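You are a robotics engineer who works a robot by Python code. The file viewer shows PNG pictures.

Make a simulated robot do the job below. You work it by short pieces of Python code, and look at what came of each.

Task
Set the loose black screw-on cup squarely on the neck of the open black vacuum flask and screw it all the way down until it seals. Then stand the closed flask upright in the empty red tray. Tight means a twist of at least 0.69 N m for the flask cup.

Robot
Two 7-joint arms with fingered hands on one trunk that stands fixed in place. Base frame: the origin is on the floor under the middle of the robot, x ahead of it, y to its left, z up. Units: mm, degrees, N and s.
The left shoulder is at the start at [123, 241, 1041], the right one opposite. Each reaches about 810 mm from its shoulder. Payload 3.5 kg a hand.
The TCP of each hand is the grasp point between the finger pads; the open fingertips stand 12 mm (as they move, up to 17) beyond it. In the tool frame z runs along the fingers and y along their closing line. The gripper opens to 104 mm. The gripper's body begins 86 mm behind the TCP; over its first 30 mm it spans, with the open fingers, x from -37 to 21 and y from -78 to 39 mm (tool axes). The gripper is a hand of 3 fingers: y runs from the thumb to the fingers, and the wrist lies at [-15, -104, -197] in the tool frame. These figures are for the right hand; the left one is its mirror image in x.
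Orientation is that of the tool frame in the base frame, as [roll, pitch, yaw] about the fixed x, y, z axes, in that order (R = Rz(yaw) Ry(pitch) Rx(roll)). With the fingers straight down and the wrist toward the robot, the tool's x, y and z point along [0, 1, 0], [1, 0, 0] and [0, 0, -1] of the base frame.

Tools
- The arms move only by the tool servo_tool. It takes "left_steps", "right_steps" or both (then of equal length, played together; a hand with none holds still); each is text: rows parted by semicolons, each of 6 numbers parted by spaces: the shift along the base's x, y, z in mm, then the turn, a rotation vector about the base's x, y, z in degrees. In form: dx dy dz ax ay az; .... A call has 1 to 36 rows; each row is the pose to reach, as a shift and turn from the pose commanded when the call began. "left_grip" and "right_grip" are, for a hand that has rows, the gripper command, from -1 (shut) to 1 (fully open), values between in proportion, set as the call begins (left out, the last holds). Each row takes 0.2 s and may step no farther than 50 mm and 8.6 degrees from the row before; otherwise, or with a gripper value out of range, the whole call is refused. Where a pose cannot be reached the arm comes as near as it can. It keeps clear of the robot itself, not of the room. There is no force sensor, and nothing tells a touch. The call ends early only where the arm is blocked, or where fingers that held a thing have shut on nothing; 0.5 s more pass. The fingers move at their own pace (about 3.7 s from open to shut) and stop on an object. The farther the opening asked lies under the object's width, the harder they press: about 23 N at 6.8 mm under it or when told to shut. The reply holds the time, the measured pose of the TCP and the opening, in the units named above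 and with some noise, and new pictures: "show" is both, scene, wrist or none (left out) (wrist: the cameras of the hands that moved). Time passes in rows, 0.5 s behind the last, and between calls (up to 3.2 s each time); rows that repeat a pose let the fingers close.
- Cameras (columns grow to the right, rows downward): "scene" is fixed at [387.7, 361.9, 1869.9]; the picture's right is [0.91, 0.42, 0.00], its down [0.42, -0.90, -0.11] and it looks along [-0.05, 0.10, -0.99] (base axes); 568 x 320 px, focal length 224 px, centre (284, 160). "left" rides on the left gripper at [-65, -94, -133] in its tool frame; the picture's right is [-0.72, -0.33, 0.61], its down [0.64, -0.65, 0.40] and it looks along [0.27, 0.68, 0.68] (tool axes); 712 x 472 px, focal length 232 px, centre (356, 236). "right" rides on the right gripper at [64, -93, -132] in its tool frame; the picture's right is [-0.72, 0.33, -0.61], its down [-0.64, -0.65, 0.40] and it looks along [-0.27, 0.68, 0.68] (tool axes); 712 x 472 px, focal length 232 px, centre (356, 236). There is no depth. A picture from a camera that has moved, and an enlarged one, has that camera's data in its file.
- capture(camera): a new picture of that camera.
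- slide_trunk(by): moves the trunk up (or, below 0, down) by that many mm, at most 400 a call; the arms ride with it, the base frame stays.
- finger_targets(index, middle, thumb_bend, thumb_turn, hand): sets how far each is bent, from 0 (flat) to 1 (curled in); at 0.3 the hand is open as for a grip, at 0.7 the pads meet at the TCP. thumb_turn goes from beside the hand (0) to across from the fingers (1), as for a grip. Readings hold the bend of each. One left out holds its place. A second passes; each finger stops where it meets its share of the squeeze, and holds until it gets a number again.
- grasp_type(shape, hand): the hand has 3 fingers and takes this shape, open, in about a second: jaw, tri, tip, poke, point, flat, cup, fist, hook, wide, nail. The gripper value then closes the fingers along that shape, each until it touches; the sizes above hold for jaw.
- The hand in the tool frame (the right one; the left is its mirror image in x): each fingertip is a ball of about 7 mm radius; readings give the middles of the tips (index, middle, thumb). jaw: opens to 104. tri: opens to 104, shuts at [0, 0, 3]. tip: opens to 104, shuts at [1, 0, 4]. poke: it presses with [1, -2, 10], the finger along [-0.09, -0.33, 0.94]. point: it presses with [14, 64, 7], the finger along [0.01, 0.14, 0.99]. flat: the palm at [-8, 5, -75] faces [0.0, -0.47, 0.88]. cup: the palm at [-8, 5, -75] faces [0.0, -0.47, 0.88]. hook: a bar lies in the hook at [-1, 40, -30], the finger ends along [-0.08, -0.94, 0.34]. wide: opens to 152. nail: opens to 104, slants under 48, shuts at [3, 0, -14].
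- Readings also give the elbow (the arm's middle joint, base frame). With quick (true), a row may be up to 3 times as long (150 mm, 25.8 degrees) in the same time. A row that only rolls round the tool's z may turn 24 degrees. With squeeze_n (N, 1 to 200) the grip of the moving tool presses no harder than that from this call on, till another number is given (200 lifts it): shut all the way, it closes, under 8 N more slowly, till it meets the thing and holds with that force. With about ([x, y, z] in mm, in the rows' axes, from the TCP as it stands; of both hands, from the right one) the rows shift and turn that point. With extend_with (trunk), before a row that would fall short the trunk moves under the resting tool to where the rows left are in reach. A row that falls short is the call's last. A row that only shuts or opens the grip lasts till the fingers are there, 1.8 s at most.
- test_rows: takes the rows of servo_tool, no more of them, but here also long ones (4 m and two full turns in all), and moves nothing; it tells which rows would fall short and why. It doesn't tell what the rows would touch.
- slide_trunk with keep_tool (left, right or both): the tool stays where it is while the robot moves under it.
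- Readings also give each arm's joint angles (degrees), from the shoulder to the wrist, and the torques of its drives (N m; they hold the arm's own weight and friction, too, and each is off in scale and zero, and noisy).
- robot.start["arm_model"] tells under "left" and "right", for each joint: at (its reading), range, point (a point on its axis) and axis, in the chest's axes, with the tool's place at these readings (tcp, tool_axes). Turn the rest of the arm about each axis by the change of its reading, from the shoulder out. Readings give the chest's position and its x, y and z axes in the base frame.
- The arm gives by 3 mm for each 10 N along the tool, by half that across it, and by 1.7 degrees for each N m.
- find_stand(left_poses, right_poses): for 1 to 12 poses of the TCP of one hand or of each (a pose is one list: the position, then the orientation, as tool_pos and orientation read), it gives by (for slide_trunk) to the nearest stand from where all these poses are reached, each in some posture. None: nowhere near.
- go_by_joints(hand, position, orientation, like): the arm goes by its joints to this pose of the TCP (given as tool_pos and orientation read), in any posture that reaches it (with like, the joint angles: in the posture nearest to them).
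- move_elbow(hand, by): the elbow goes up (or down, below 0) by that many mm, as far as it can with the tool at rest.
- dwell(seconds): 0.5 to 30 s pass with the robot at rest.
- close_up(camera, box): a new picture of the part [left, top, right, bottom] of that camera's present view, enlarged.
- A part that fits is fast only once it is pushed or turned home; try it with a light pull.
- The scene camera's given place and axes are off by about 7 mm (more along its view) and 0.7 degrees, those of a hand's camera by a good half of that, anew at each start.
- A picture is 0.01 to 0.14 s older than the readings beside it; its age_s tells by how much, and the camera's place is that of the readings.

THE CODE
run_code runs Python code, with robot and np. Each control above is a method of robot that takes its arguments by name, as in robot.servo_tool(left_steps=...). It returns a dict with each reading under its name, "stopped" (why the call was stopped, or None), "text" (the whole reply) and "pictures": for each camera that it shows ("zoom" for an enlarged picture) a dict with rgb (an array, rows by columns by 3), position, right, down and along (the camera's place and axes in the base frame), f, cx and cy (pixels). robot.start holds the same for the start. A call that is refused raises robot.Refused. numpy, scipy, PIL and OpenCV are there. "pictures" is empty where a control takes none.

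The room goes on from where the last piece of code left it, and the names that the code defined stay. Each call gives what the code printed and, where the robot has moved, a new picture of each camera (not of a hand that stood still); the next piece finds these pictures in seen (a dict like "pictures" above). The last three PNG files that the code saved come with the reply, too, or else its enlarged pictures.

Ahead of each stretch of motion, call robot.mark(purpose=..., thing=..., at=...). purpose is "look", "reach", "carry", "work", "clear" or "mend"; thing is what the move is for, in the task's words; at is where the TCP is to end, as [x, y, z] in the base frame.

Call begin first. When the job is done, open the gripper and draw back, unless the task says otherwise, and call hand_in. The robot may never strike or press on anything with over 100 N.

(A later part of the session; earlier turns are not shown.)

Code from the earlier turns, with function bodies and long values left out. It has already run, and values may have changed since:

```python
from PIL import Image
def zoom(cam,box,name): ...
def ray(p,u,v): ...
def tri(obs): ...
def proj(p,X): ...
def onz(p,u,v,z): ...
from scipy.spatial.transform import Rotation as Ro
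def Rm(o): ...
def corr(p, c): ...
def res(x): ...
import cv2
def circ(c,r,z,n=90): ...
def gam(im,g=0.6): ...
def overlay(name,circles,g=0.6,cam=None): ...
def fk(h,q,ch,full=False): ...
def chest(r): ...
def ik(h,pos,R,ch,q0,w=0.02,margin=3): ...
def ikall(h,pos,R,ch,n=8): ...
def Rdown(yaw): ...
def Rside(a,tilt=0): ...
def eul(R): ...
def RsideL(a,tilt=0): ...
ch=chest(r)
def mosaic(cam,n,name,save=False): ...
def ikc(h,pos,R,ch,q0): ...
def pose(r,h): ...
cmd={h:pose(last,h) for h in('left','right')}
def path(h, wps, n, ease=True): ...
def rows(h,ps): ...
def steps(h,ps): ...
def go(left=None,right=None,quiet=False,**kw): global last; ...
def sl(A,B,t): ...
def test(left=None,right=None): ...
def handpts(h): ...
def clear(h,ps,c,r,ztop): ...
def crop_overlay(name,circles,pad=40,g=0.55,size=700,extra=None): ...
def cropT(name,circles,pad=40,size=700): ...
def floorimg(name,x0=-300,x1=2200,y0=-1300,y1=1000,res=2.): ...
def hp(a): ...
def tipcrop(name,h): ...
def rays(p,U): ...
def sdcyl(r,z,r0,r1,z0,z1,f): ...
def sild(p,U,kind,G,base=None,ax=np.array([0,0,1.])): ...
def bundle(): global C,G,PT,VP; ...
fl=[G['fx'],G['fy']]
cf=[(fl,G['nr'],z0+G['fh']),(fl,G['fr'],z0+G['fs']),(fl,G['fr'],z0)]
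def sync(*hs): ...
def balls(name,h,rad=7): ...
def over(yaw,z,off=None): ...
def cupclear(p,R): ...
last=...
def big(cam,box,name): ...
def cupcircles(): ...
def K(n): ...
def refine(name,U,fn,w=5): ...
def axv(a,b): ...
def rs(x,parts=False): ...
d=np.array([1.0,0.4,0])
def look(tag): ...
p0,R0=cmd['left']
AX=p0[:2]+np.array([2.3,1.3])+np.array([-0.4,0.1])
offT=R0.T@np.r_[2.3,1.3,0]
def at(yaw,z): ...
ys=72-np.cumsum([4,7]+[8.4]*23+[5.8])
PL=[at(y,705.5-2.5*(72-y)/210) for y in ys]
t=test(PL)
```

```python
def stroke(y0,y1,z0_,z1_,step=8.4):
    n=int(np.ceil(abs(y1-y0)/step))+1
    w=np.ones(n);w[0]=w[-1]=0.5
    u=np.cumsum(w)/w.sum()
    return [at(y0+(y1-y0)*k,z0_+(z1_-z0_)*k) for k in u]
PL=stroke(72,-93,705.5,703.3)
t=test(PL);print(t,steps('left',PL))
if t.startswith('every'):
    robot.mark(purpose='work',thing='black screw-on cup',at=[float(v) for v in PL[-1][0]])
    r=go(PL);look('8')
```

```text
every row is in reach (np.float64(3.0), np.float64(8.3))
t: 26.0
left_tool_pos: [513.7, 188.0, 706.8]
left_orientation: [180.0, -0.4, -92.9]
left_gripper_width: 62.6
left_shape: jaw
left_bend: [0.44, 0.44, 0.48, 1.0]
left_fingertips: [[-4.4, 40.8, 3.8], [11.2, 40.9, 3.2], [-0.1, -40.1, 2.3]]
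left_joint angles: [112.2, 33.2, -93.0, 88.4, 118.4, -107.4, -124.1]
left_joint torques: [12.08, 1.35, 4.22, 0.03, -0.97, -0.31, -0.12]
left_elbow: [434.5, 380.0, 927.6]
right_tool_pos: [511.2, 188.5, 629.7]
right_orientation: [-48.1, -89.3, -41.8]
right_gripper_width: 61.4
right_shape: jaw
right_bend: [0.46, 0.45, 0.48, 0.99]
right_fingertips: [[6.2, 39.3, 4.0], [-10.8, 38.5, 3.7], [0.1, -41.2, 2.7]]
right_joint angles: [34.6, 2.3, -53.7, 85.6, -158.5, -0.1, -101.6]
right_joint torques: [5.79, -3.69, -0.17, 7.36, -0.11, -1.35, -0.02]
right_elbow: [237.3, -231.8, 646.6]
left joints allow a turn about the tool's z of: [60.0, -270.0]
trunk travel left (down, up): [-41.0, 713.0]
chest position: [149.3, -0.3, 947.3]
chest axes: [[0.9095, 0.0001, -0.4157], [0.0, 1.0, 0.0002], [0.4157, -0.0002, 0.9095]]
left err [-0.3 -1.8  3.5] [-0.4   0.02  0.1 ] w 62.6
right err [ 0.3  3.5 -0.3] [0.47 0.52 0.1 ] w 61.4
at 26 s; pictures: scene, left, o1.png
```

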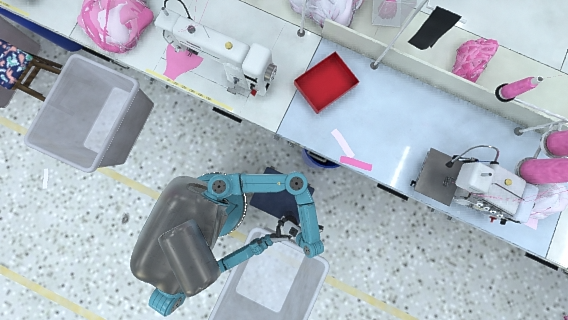

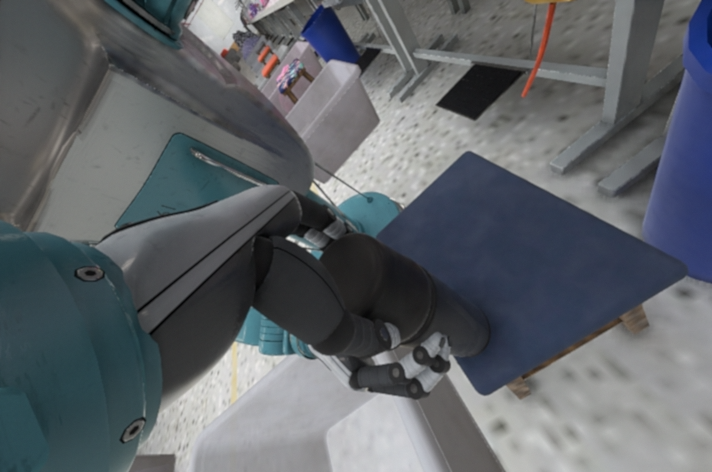

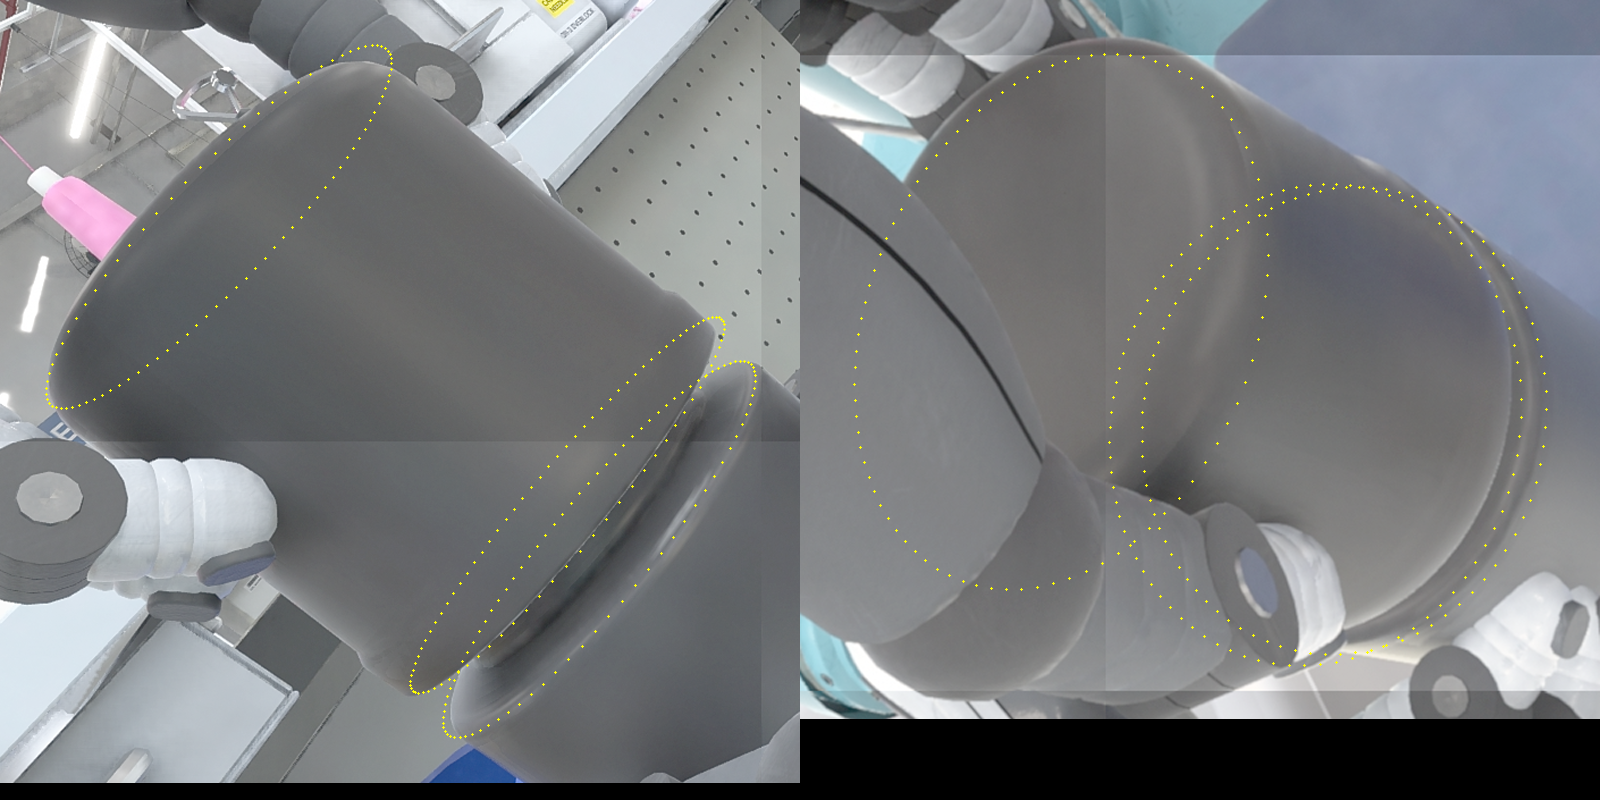

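```python
def rect(name,zc=680,sc=8,w=52,h=62,c=None):
    # resample the view on a vertical plane through the flask axis facing the camera
    q=K(name);c=np.array(c if c is not None else [511.3,187.2]);d=c-q['position'][:2];d/=np.linalg.norm(d);e=np.array([d[1],-d[0]])
    us,zs=np.meshgrid(np.arange(-w,w,1/sc),np.arange(zc+h,zc-h,-1/sc))
    U=(proj(q,np.c_[c[0]+us.ravel()*e[0],c[1]+us.ravel()*e[1],zs.ravel()])-0.5).reshape(us.shape+(2,)).astype(np.float32)
    return cv2.remap(gam(q['rgb'],0.55),U[...,0],U[...,1],cv2.INTER_CUBIC)
def gapview(names,fn='o2.png'):
    ims=[]
    for n in names:
        im=rect(n,zc=666,sc=14,w=48,h=16)
        for z in range(652,682,2):
            y=int((682-z)*14);cv2.line(im,(0,y),(40,y),(255,255,0),1);cv2.line(im,(im.shape[1]-60,y),(im.shape[1],y),(255,255,0),1);cv2.putText(im,str(z),(42,y+4),0,0.4,(255,0,0))
        ims.append(im)
    Image.fromarray(np.vstack(ims)).save(fn)
gapview(['R7','R8'])
for y1 in(-110,-125,-135,-145): print(y1,test(stroke(-93,y1,703.3,703))[:150])
```

```text
-110 every row is in reach
-125 every row is in reach
-135 every row is in reach
-145 every row is in reach
at 26 s; pictures: scene, o2.png
```

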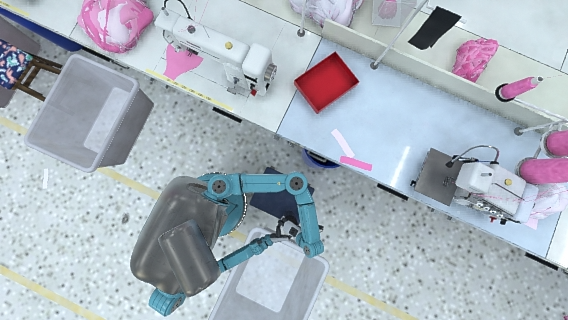

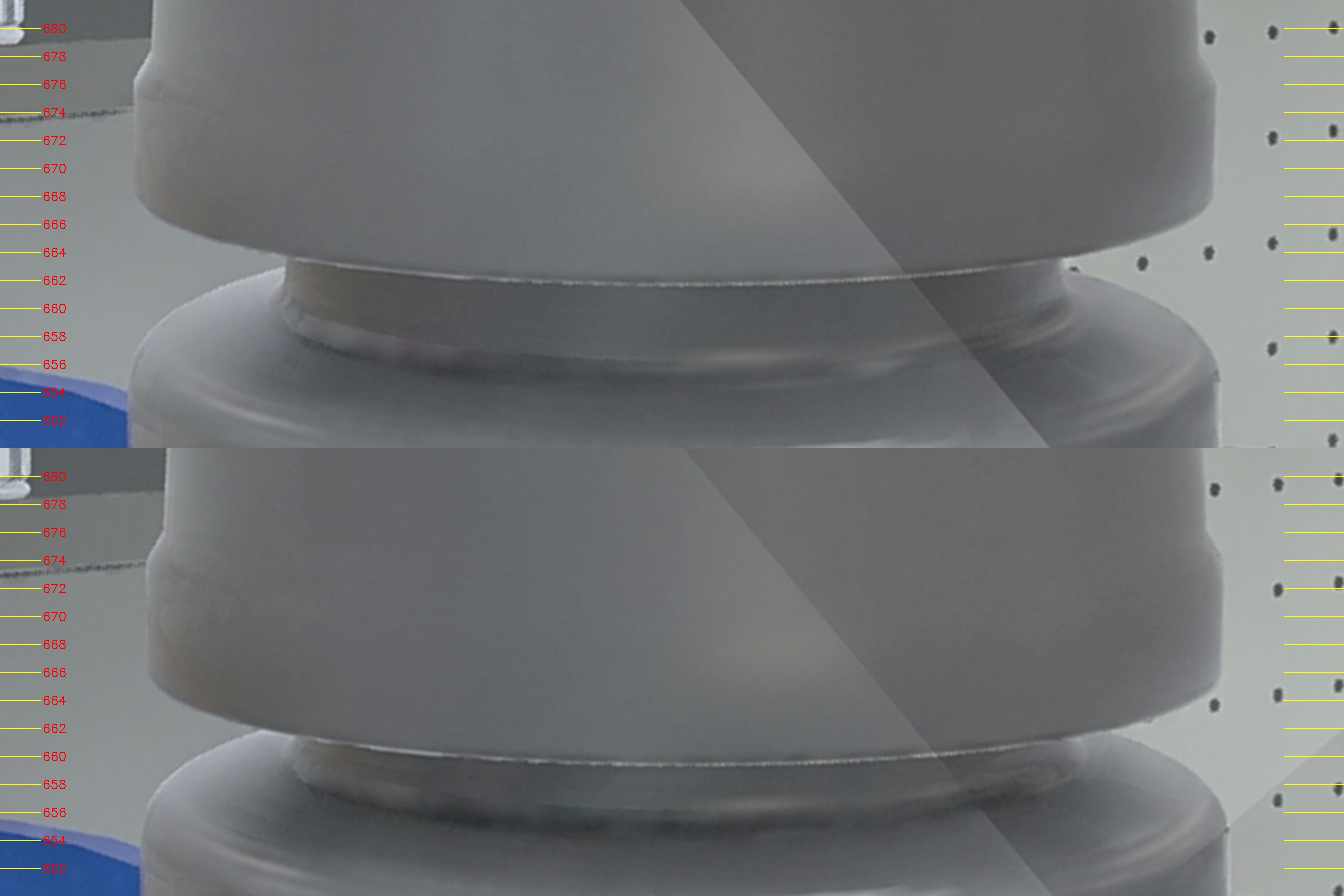

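```python
AX=AX+np.array([-0.3,-0.6]);offT=offT+np.array([-1.3,0,0])
PL=stroke(-93,-138,703.3,703.3)
r=go(PL);mosaic('right',4,'R9');gapview(['R8','R9'])
Image.fromarray(rect('R9')).save('o1.png');Image.fromarray(rect('R8')).save('o3.png')
```

```text
t: 27.8
left_tool_pos: [513.5, 185.6, 707.0]
left_orientation: [-179.8, -0.3, -137.9]
left_gripper_width: 62.6
left_shape: jaw
left_bend: [0.44, 0.44, 0.48, 0.99]
left_fingertips: [[-4.4, 40.8, 3.8], [10.3, 39.9, 4.0], [-0.1, -40.1, 2.3]]
left_joint angles: [124.7, 24.5, -109.7, 96.6, 111.2, -108.0, -158.4]
left_joint torques: [12.75, 0.63, 4.64, 0.01, -0.79, 0.22, -0.13]
left_elbow: [452.6, 341.6, 977.8]
right_tool_pos: [511.7, 185.4, 630.1]
right_orientation: [-48.9, -89.5, -41.0]
right_gripper_width: 63.2
right_shape: jaw
right_bend: [0.46, 0.45, 0.47, 0.99]
right_fingertips: [[6.2, 39.3, 4.0], [-10.8, 38.5, 3.7], [0.1, -41.2, 2.7]]
right_joint angles: [34.5, 2.5, -53.6, 86.2, -158.5, 0.1, -101.7]
right_joint torques: [6.04, -6.02, -0.76, 7.04, -0.1, -1.28, -0.04]
right_elbow: [237.5, -228.9, 642.6]
left joints allow a turn about the tool's z of: [20.0, -170.0]
trunk travel left (down, up): [-41.0, 713.0]
chest position: [148.9, -0.3, 946.9]
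chest axes: [[0.9087, 0.0, -0.4174], [0.0, 1.0, 0.0001], [0.4174, -0.0001, 0.9087]]
left err [ 0.  -0.9  3.7] [-0.35  0.09  0.1 ] w 62.6
right err [0.8 0.4 0.1] [0.33 0.38 0.1 ] w 63.2
at 28 s; pictures: scene, left, o2.png, o1.png, o3.png
```

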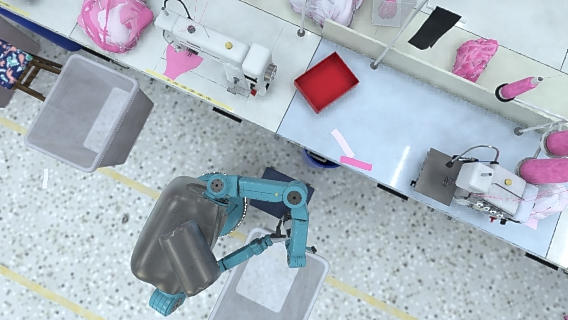

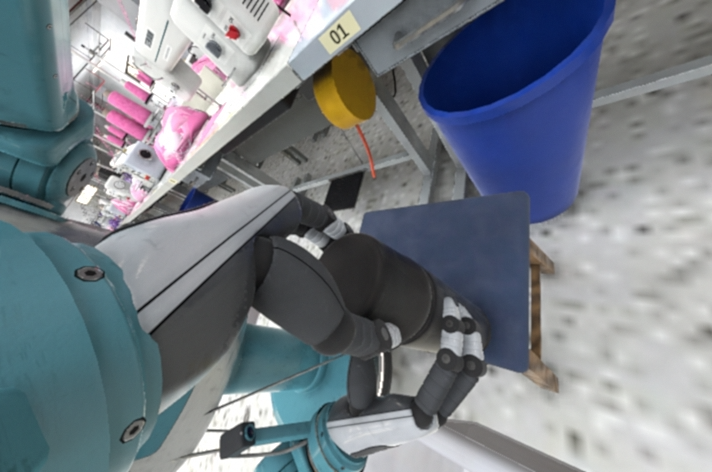

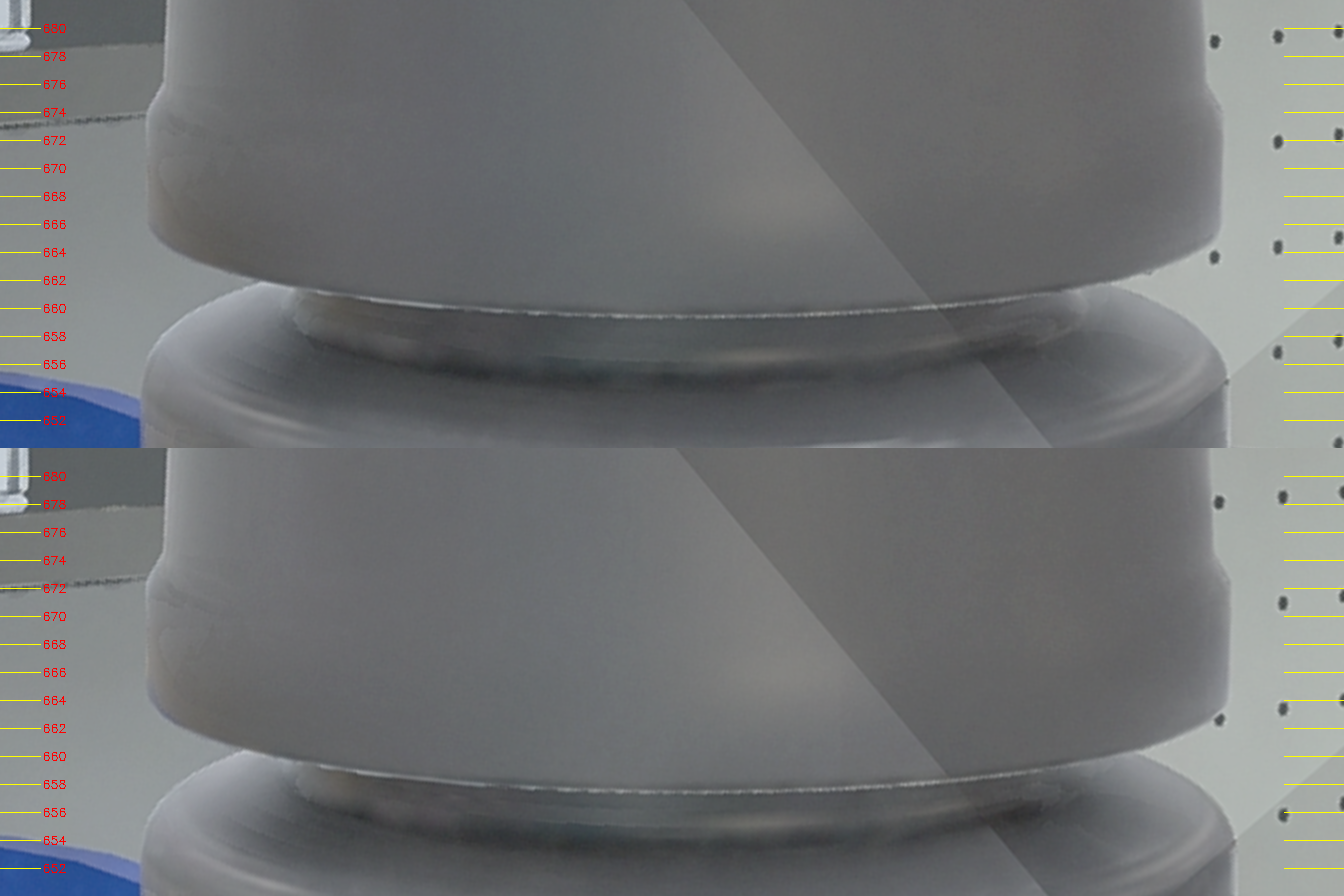

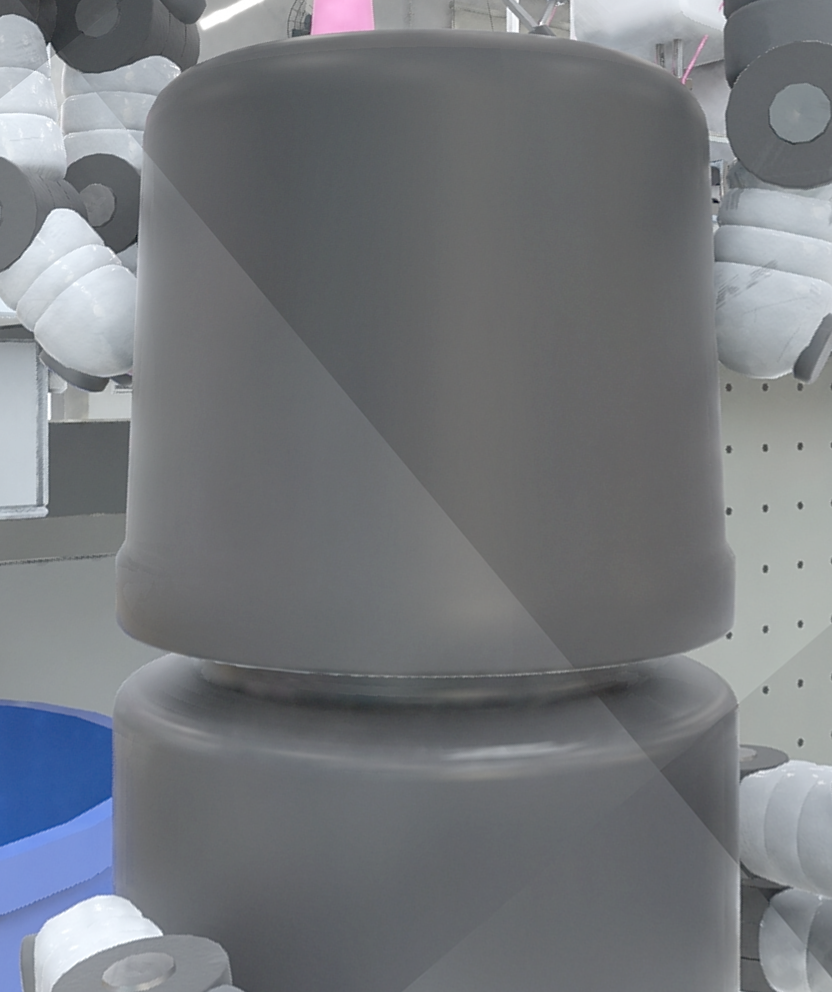

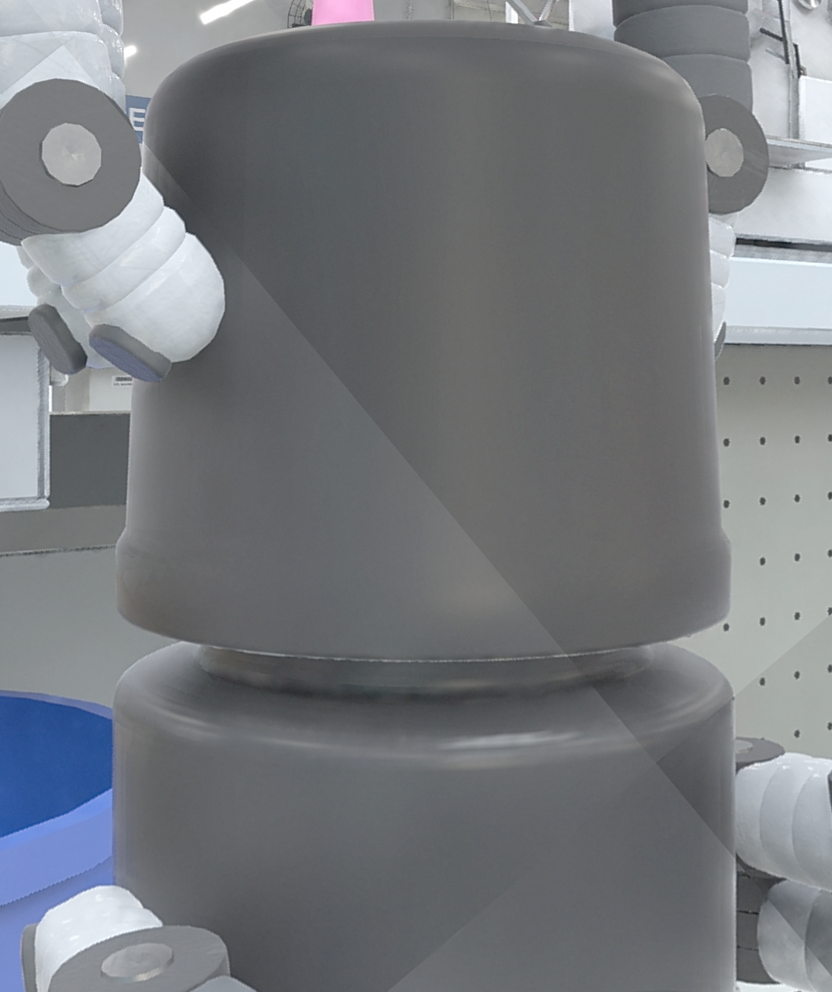

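```python
AX=np.array([512.0,187.6]);offT=np.array([1.5,0.6,0])
p0,R0=cmd['left']
for y1 in(72,50,30):
    PL=[(p0+[0,0,1.2],R0),(p0+[0,0,2.2],R0),(p0+[0,0,2.5],R0)]+stroke(-138,y1,705.8,705)
    t=test(PL);print(y1,len(PL),t[:200])
    print('   ',test(PL[2::2]+[at(y,703) for y in range(y1,-139,-15)])[:200])
```

```text
72 29 left hand would fall short: row 25, 26, 27, 28, 29 (row 25: joint 6, 7 at its end (1 is at the shoulder); short by 1.0 mm and 154.0 degrees; another posture of the arm reaches the last pose; with exte
    left hand would fall short: row 12, 13, 14, 15, 16, 17 (row 12: joint 6, 7 at its end (1 is at the shoulder); short by 1.0 mm and 154.0 degrees; another posture of the arm reaches the last pose; with 
50 27 left hand would fall short: row 26, 27 (row 26: joint 6, 7 at its end (1 is at the shoulder); short by 1.0 mm and 150.0 degrees; another posture of the arm reaches the last pose; with extend_with the 
    left hand would fall short: row 13, 14, 15 (row 13: joint 6, 7 at its end (1 is at the shoulder); short by 2.0 mm and 146.0 degrees; another posture of the arm reaches the last pose; with extend_with 
30 24 every row is in reach
    every row is in reach
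at 28 s; pictures: scene
```

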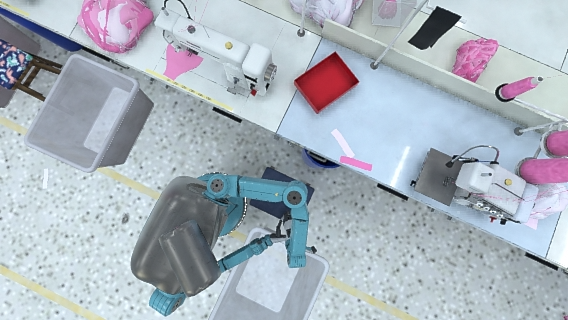

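```python
qq=np.array(last['left_joint angles']);ok=True
PL=[(p0+[0,0,1.2],R0),(p0+[0,0,2.2],R0),(p0+[0,0,2.5],R0)]+stroke(-138,30,705.8,705)
for i,(p,R) in enumerate(PL):
    qq,e=ik('left',p,R,ch,qq,w=0.01,margin=1)
    ok&=e<1
    if i%3==2: print(qq.round(),round(e,1))
if ok: r=go(PL,left_grip=0.85)
```

```text
[ 125.   24. -110.   96.  111. -108. -158.] 0.0
[ 124.   27. -109.   91.  119. -105. -145.] 0.0
[ 123.   32. -109.   89.  127.  -99. -129.] 0.0
[ 123.   39. -109.   91.  132.  -88. -111.] 0.0
[ 125.   47. -111.   98.  133.  -74.  -93.] 0.0
[ 128.   55. -114.  107.  130.  -58.  -71.] 0.0
[ 134.   61. -121.  118.  116.  -42.  -40.] 0.0
[ 139.   64. -127.  127.   90.  -35.    0.] 0.0
t: 32.9
left_tool_pos: [509.3, 188.3, 705.4]
left_orientation: [179.9, -0.3, 29.8]
left_gripper_width: 97.0
left_shape: jaw
left_bend: [0.33, 0.33, 0.33, 0.98]
left_fingertips: [[-5.5, 53.2, 3.7], [10.8, 56.1, 4.2], [0.2, -55.8, 2.7]]
left_joint angles: [136.5, 65.4, -122.6, 128.1, 88.8, -37.4, 0.2]
left_joint torques: [9.74, -2.19, 6.16, 0.93, -0.02, 0.58, -0.08]
left_elbow: [312.3, 507.5, 978.0]
right_tool_pos: [511.5, 185.4, 630.0]
right_orientation: [-61.2, -89.7, -28.5]
right_gripper_width: 63.0
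right_shape: jaw
right_bend: [0.46, 0.45, 0.47, 0.99]
right_fingertips: [[6.6, 37.9, 3.7], [-10.8, 38.5, 3.7], [-0.5, -42.4, 2.9]]
right_joint angles: [34.6, 2.6, -53.7, 86.4, -158.5, 0.2, -101.7]
right_joint torques: [6.18, -5.9, 0.29, 6.23, -0.01, -1.22, 0.04]
right_elbow: [236.7, -233.1, 644.5]
left joints allow a turn about the tool's z of: [190.0, -140.0]
trunk travel left (down, up): [-41.0, 713.0]
chest position: [151.0, -0.3, 944.8]
chest axes: [[0.908, 0.0, -0.419], [0.0, 1.0, 0.0], [0.419, 0.0, 0.908]]
left err [-1.1  0.9  0.4] [ 0.06 -0.31 -0.2 ] w 97.0
right err [0.6 0.4 0. ] [0.14 0.26 0.3 ] w 63.0
at 33 s; pictures: scene, left
```

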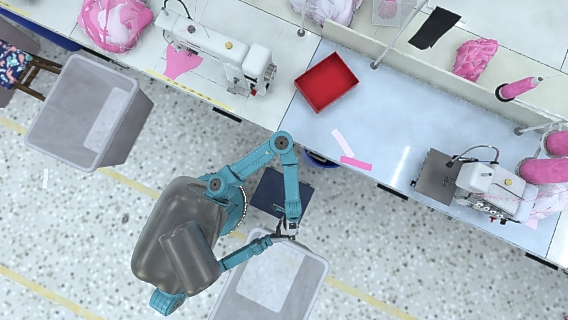

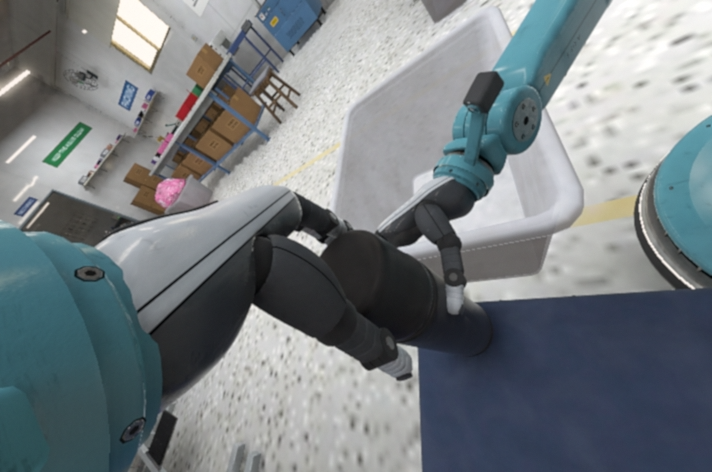

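```python
mosaic('right',4,'R10')
AX=np.array([512.4,187.0])
PL=stroke(30,115,705,704.5)
t=test(PL);print(t[:200])
qq=np.array(last['left_joint angles']);ok=True
for i,(p,R) in enumerate(PL):
    qq,e=ik('left',p,R,ch,qq,w=0.01,margin=1);ok&=e<1
    if i%3==2: print(qq.round(),round(e,1))
if ok and t.startswith('every'):
    r=go(PL);free=r
    mosaic('left',4,'L10')
    Image.fromarray(np.hstack([crop_overlay('R10',[([512,186.8],37.6,666),([512,186.8],34,728)]),crop_overlay('L10',[([512,186.8],37.6,666),([512,186.8],34,728),(fl,37.6,467)])])).save('o1.png')
gapview(['R9','R10'])
```

```text
every row is in reach
[ 133.   65. -120.  135.   63.  -44.   39.] 0.0
[ 129.   61. -116.  140.   48.  -62.   75.] 0.0
[ 127.   51. -112.  141.   47.  -82.  102.] 0.0
[ 125.   43. -110.  138.   54.  -96.  122.] 0.0
t: 35.5
left_tool_pos: [512.8, 185.8, 705.6]
left_orientation: [-180.0, 0.1, 114.9]
left_gripper_width: 97.0
left_shape: jaw
left_bend: [0.33, 0.33, 0.33, 0.98]
left_fingertips: [[-5.5, 53.2, 3.7], [10.8, 56.1, 4.2], [0.2, -55.8, 2.7]]
left_joint angles: [125.9, 42.7, -110.8, 138.6, 54.1, -94.8, 122.7]
left_joint torques: [10.53, -0.42, 5.66, 0.73, -0.45, -0.26, -0.04]
left_elbow: [408.7, 427.0, 975.3]
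right_tool_pos: [511.5, 185.3, 630.1]
right_orientation: [-46.8, -89.6, -43.0]
right_gripper_width: 63.0
right_shape: jaw
right_bend: [0.46, 0.45, 0.47, 0.99]
right_fingertips: [[6.6, 37.9, 3.7], [-10.8, 38.5, 3.7], [-0.5, -42.4, 2.9]]
right_joint angles: [34.7, 2.6, -53.9, 85.8, -158.4, -0.3, -101.6]
right_joint torques: [5.76, -5.28, 0.31, 7.49, -0.07, -1.16, 0.02]
right_elbow: [237.1, -229.4, 641.7]
left joints allow a turn about the tool's z of: [270.0, -60.0]
trunk travel left (down, up): [-41.0, 713.0]
chest position: [150.7, -1.1, 947.8]
chest axes: [[0.9091, 0.0001, -0.4165], [0.0, 1.0, 0.0002], [0.4165, -0.0002, 0.9091]]
left err [0.3 0.4 1.1] [-0.09 -0.04 -0.1 ] w 97.0
right err [0.6 0.3 0.1] [0.27 0.29 0.2 ] w 63.0
at 36 s; pictures: scene, left, o1.png, o2.png
```

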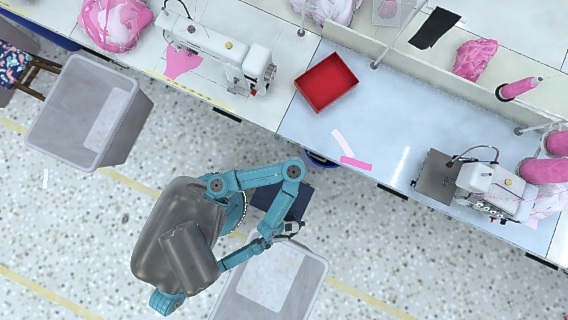

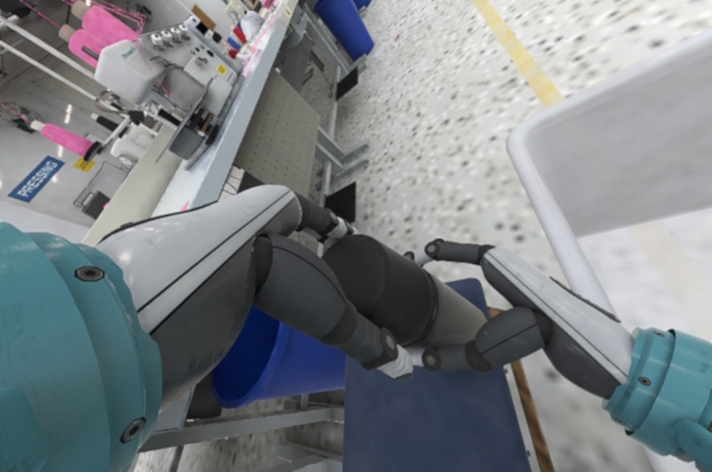

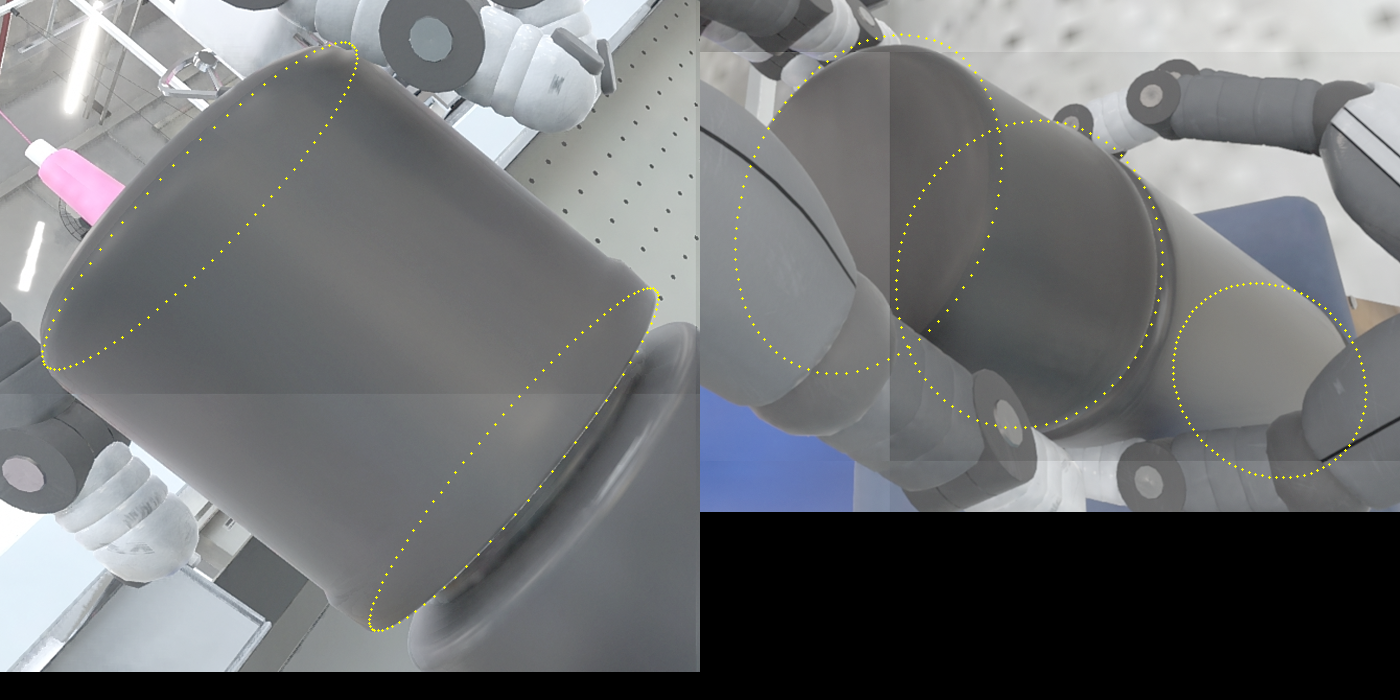

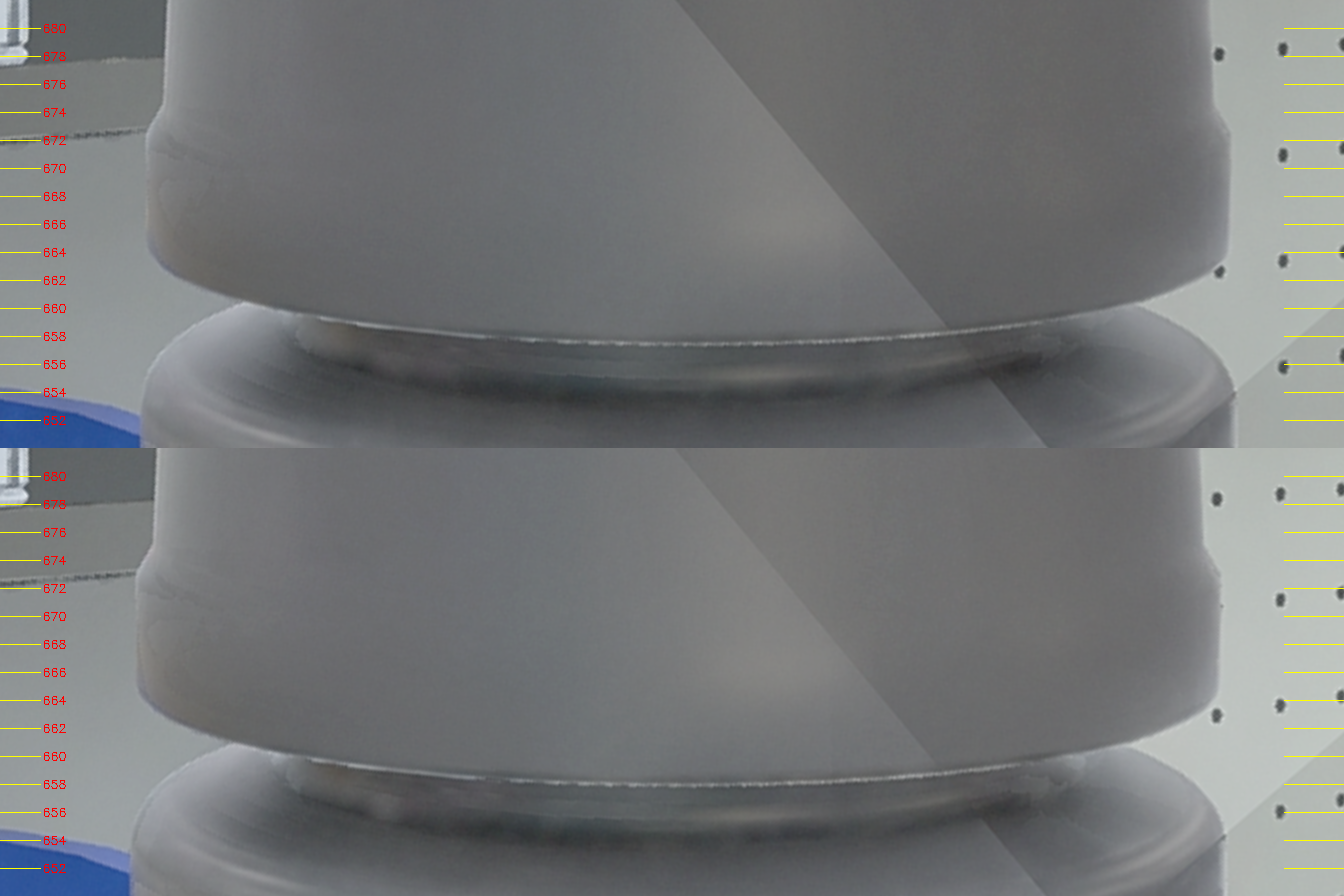

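```python
def brief(r):
    print('   Ltq',r['left_joint torques'],'Rtq',r['right_joint torques'],'\n   Ltips',r['left_fingertips'],'Rtips',r['right_fingertips'],r['left_joint angles'])
def lag(h='left'):
    return np.degrees(Ro.from_matrix(pose(last,h)[1]@cmd[h][1].T).as_rotvec())[2]
r=go([cmd['left']],left_grip=-1,quiet=True);brief(r)
AX=np.array([511.8,187.2])
yaw=115
for dy in(60,40):
    PL=stroke(yaw,yaw-dy,704.3-(115-yaw)/80,704.3-(115-yaw+dy)/80)
    if not test(PL).startswith('every'): print(test(PL));break
    r=go(PL,quiet=True);yaw-=dy;print('yaw',yaw,'lag',lag());brief(r)
    if lag()>0.6 or r['stopped']: break
mosaic('right',4,'R11');gapview(['R10','R11']);Image.fromarray(rect('R11')).save('o1.png')
```

```text
left err [-0.2  0.4  1.3] [-0.13  0.27 -0.2 ] w 76.0
right err [0.7 0.4 0. ] [0.14 0.26 0.2 ] w 63.0
   Ltq [11.54, 0.27, 5.52, 0.25, -0.79, -0.33, -0.07] Rtq [5.29, -5.15, 0.07, 7.46, -0.05, -1.2, 0.05] 
   Ltips [[-4.9, 46.0, 6.4], [11.3, 38.4, 4.3], [0.2, -40.8, 4.5]] Rtips [[5.3, 38.9, 4.5], [-10.8, 38.5, 3.7], [-0.2, -41.4, 2.0]] [126.0, 42.8, -110.7, 138.5, 54.4, -94.6, 122.3]
left err [ 0.2 -1.5  1.4] [0.14 0.02 0.2 ] w 72.5
right err [1.3 1.7 0.5] [ 0.27  0.29 -0.  ] w 64.7
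yaw 55 lag 0.2000871649234527
   Ltq [8.57, -1.53, 4.6, 0.93, -0.02, -0.1, -0.24] Rtq [5.52, -3.7, 0.98, 6.49, -0.04, -1.01, -0.06] 
   Ltips [[-5.9, 46.6, 6.0], [12.2, 39.1, 4.1], [-0.9, -40.3, 2.9]] Rtips [[5.5, 37.7, 4.4], [-10.8, 38.5, 3.7], [-0.1, -42.5, 3.2]] [133.0, 64.6, -119.3, 136.7, 58.0, -48.0, 49.6]
left err [0.2 0.6 1.4] [-0.07 -0.12 -0.  ] w 72.2
right err [1.6 2.2 0.4] [0.21 0.34 0.1 ] w 63.8
yaw 15 lag -8.72664625995697e-05
   Ltq [8.9, -0.96, 5.59, 0.02, -0.18, -0.02, -0.25] Rtq [5.78, -3.79, 0.73, 6.8, 0.03, -1.17, 0.03] 
   Ltips [[-5.9, 46.6, 6.0], [11.1, 38.8, 4.0], [-0.9, -40.3, 2.9]] Rtips [[5.5, 37.7, 4.4], [-10.8, 38.5, 3.7], [-0.1, -42.5, 3.2]] [130.8, 63.6, -117.0, 121.2, 107.0, -41.5, -28.5]
at 41 s; pictures: scene, left, o2.png, o1.png
```

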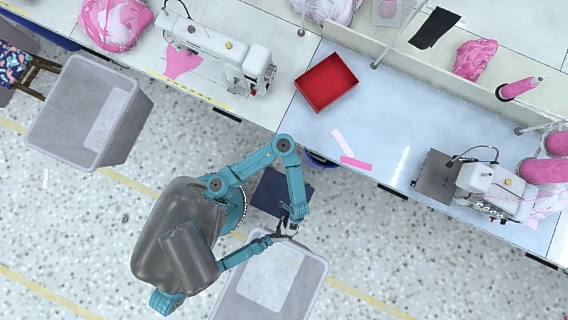

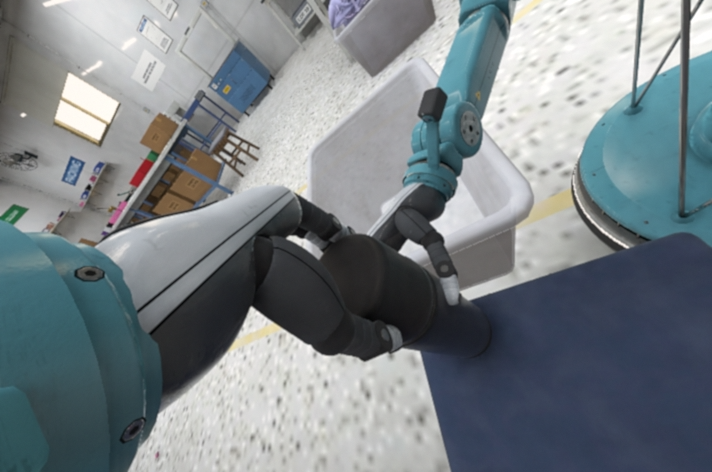

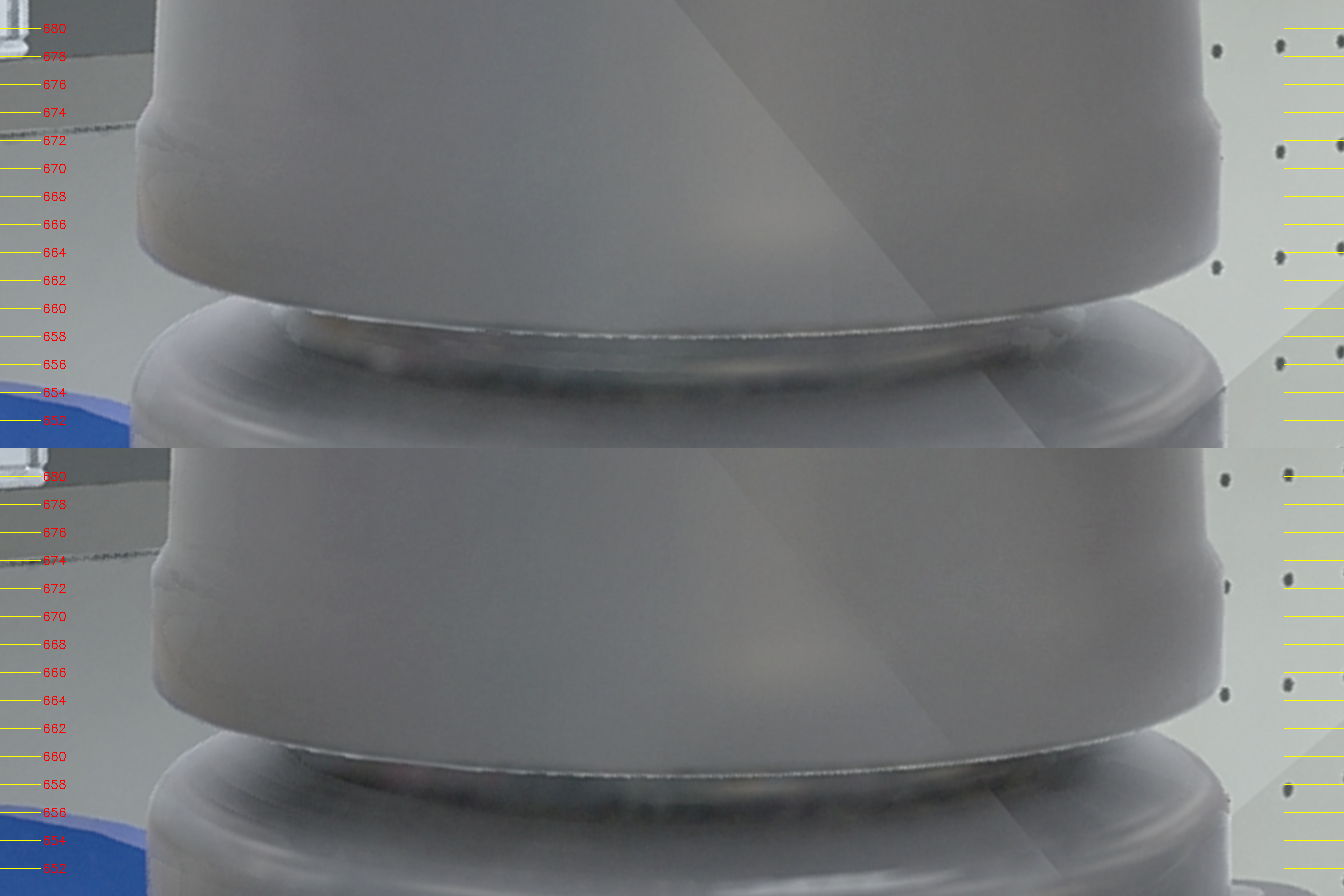

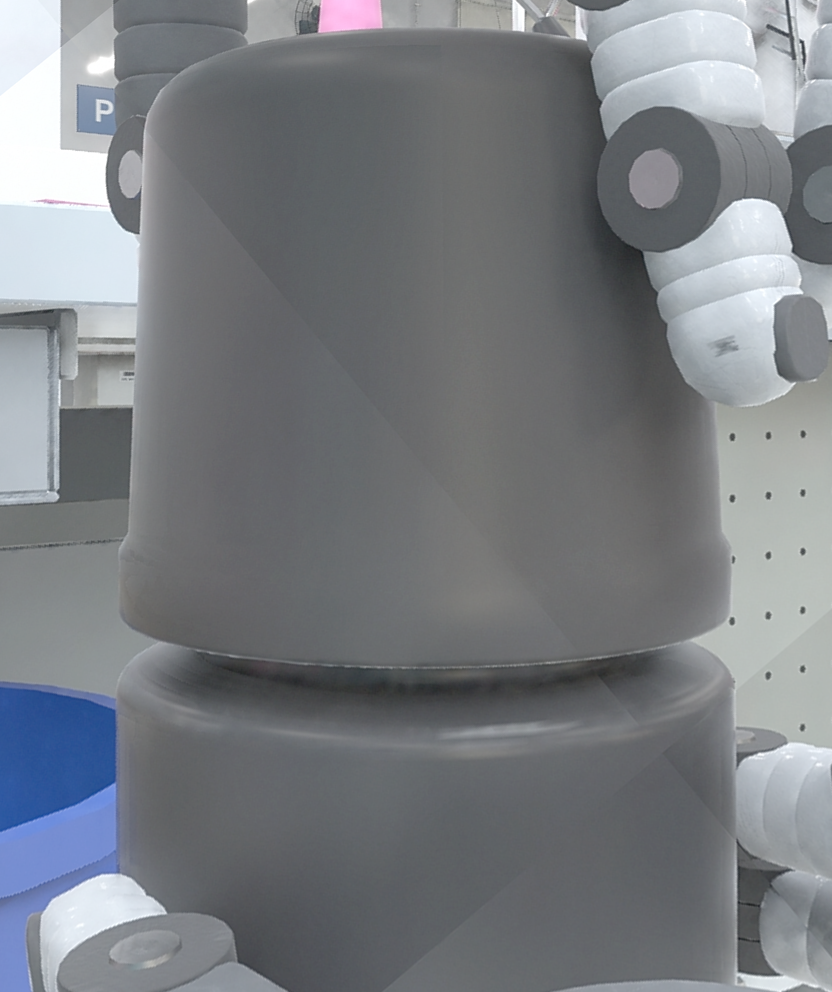

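```python
AX=np.array([511.3,186.9])
for dy in(35,30,30):
    zc=cmd['left'][0][2]
    PL=stroke(yaw,yaw-dy,zc,zc-dy/90)
    if not test(PL).startswith('every'): print(test(PL));break
    r=go(PL,quiet=True,left_grip=-1);yaw-=dy;print('yaw',yaw,'lag',lag());brief(r)
    if lag()>0.6 or r['stopped'] or r['left_joint torques'][6]<-0.5: break
mosaic('right',4,'R12');gapview(['R11','R12']);Image.fromarray(rect('R12')).save('o1.png')
```

```text
left err [0.2 0.2 1.6] [-0.19  0.07  0.7 ] w 71.9
right err [0.3 3.8 0.4] [ 0.4  0.3 -0.4] w 64.0
yaw -20 lag 0.6999992892223332
   Ltq [10.29, 0.49, 5.12, 0.76, -0.1, -0.73, -0.45] Rtq [4.93, -3.96, 1.38, 6.25, -0.05, -0.94, 0.05] 
   Ltips [[-5.3, 46.6, 6.1], [11.6, 38.3, 4.4], [-2.9, -41.7, 2.7]] Rtips [[5.5, 37.7, 4.4], [-10.8, 38.5, 3.7], [-0.1, -42.5, 3.2]] [123.9, 55.1, -109.0, 106.4, 127.9, -61.6, -72.2]
at 43 s; pictures: scene, left, o2.png, o1.png
```

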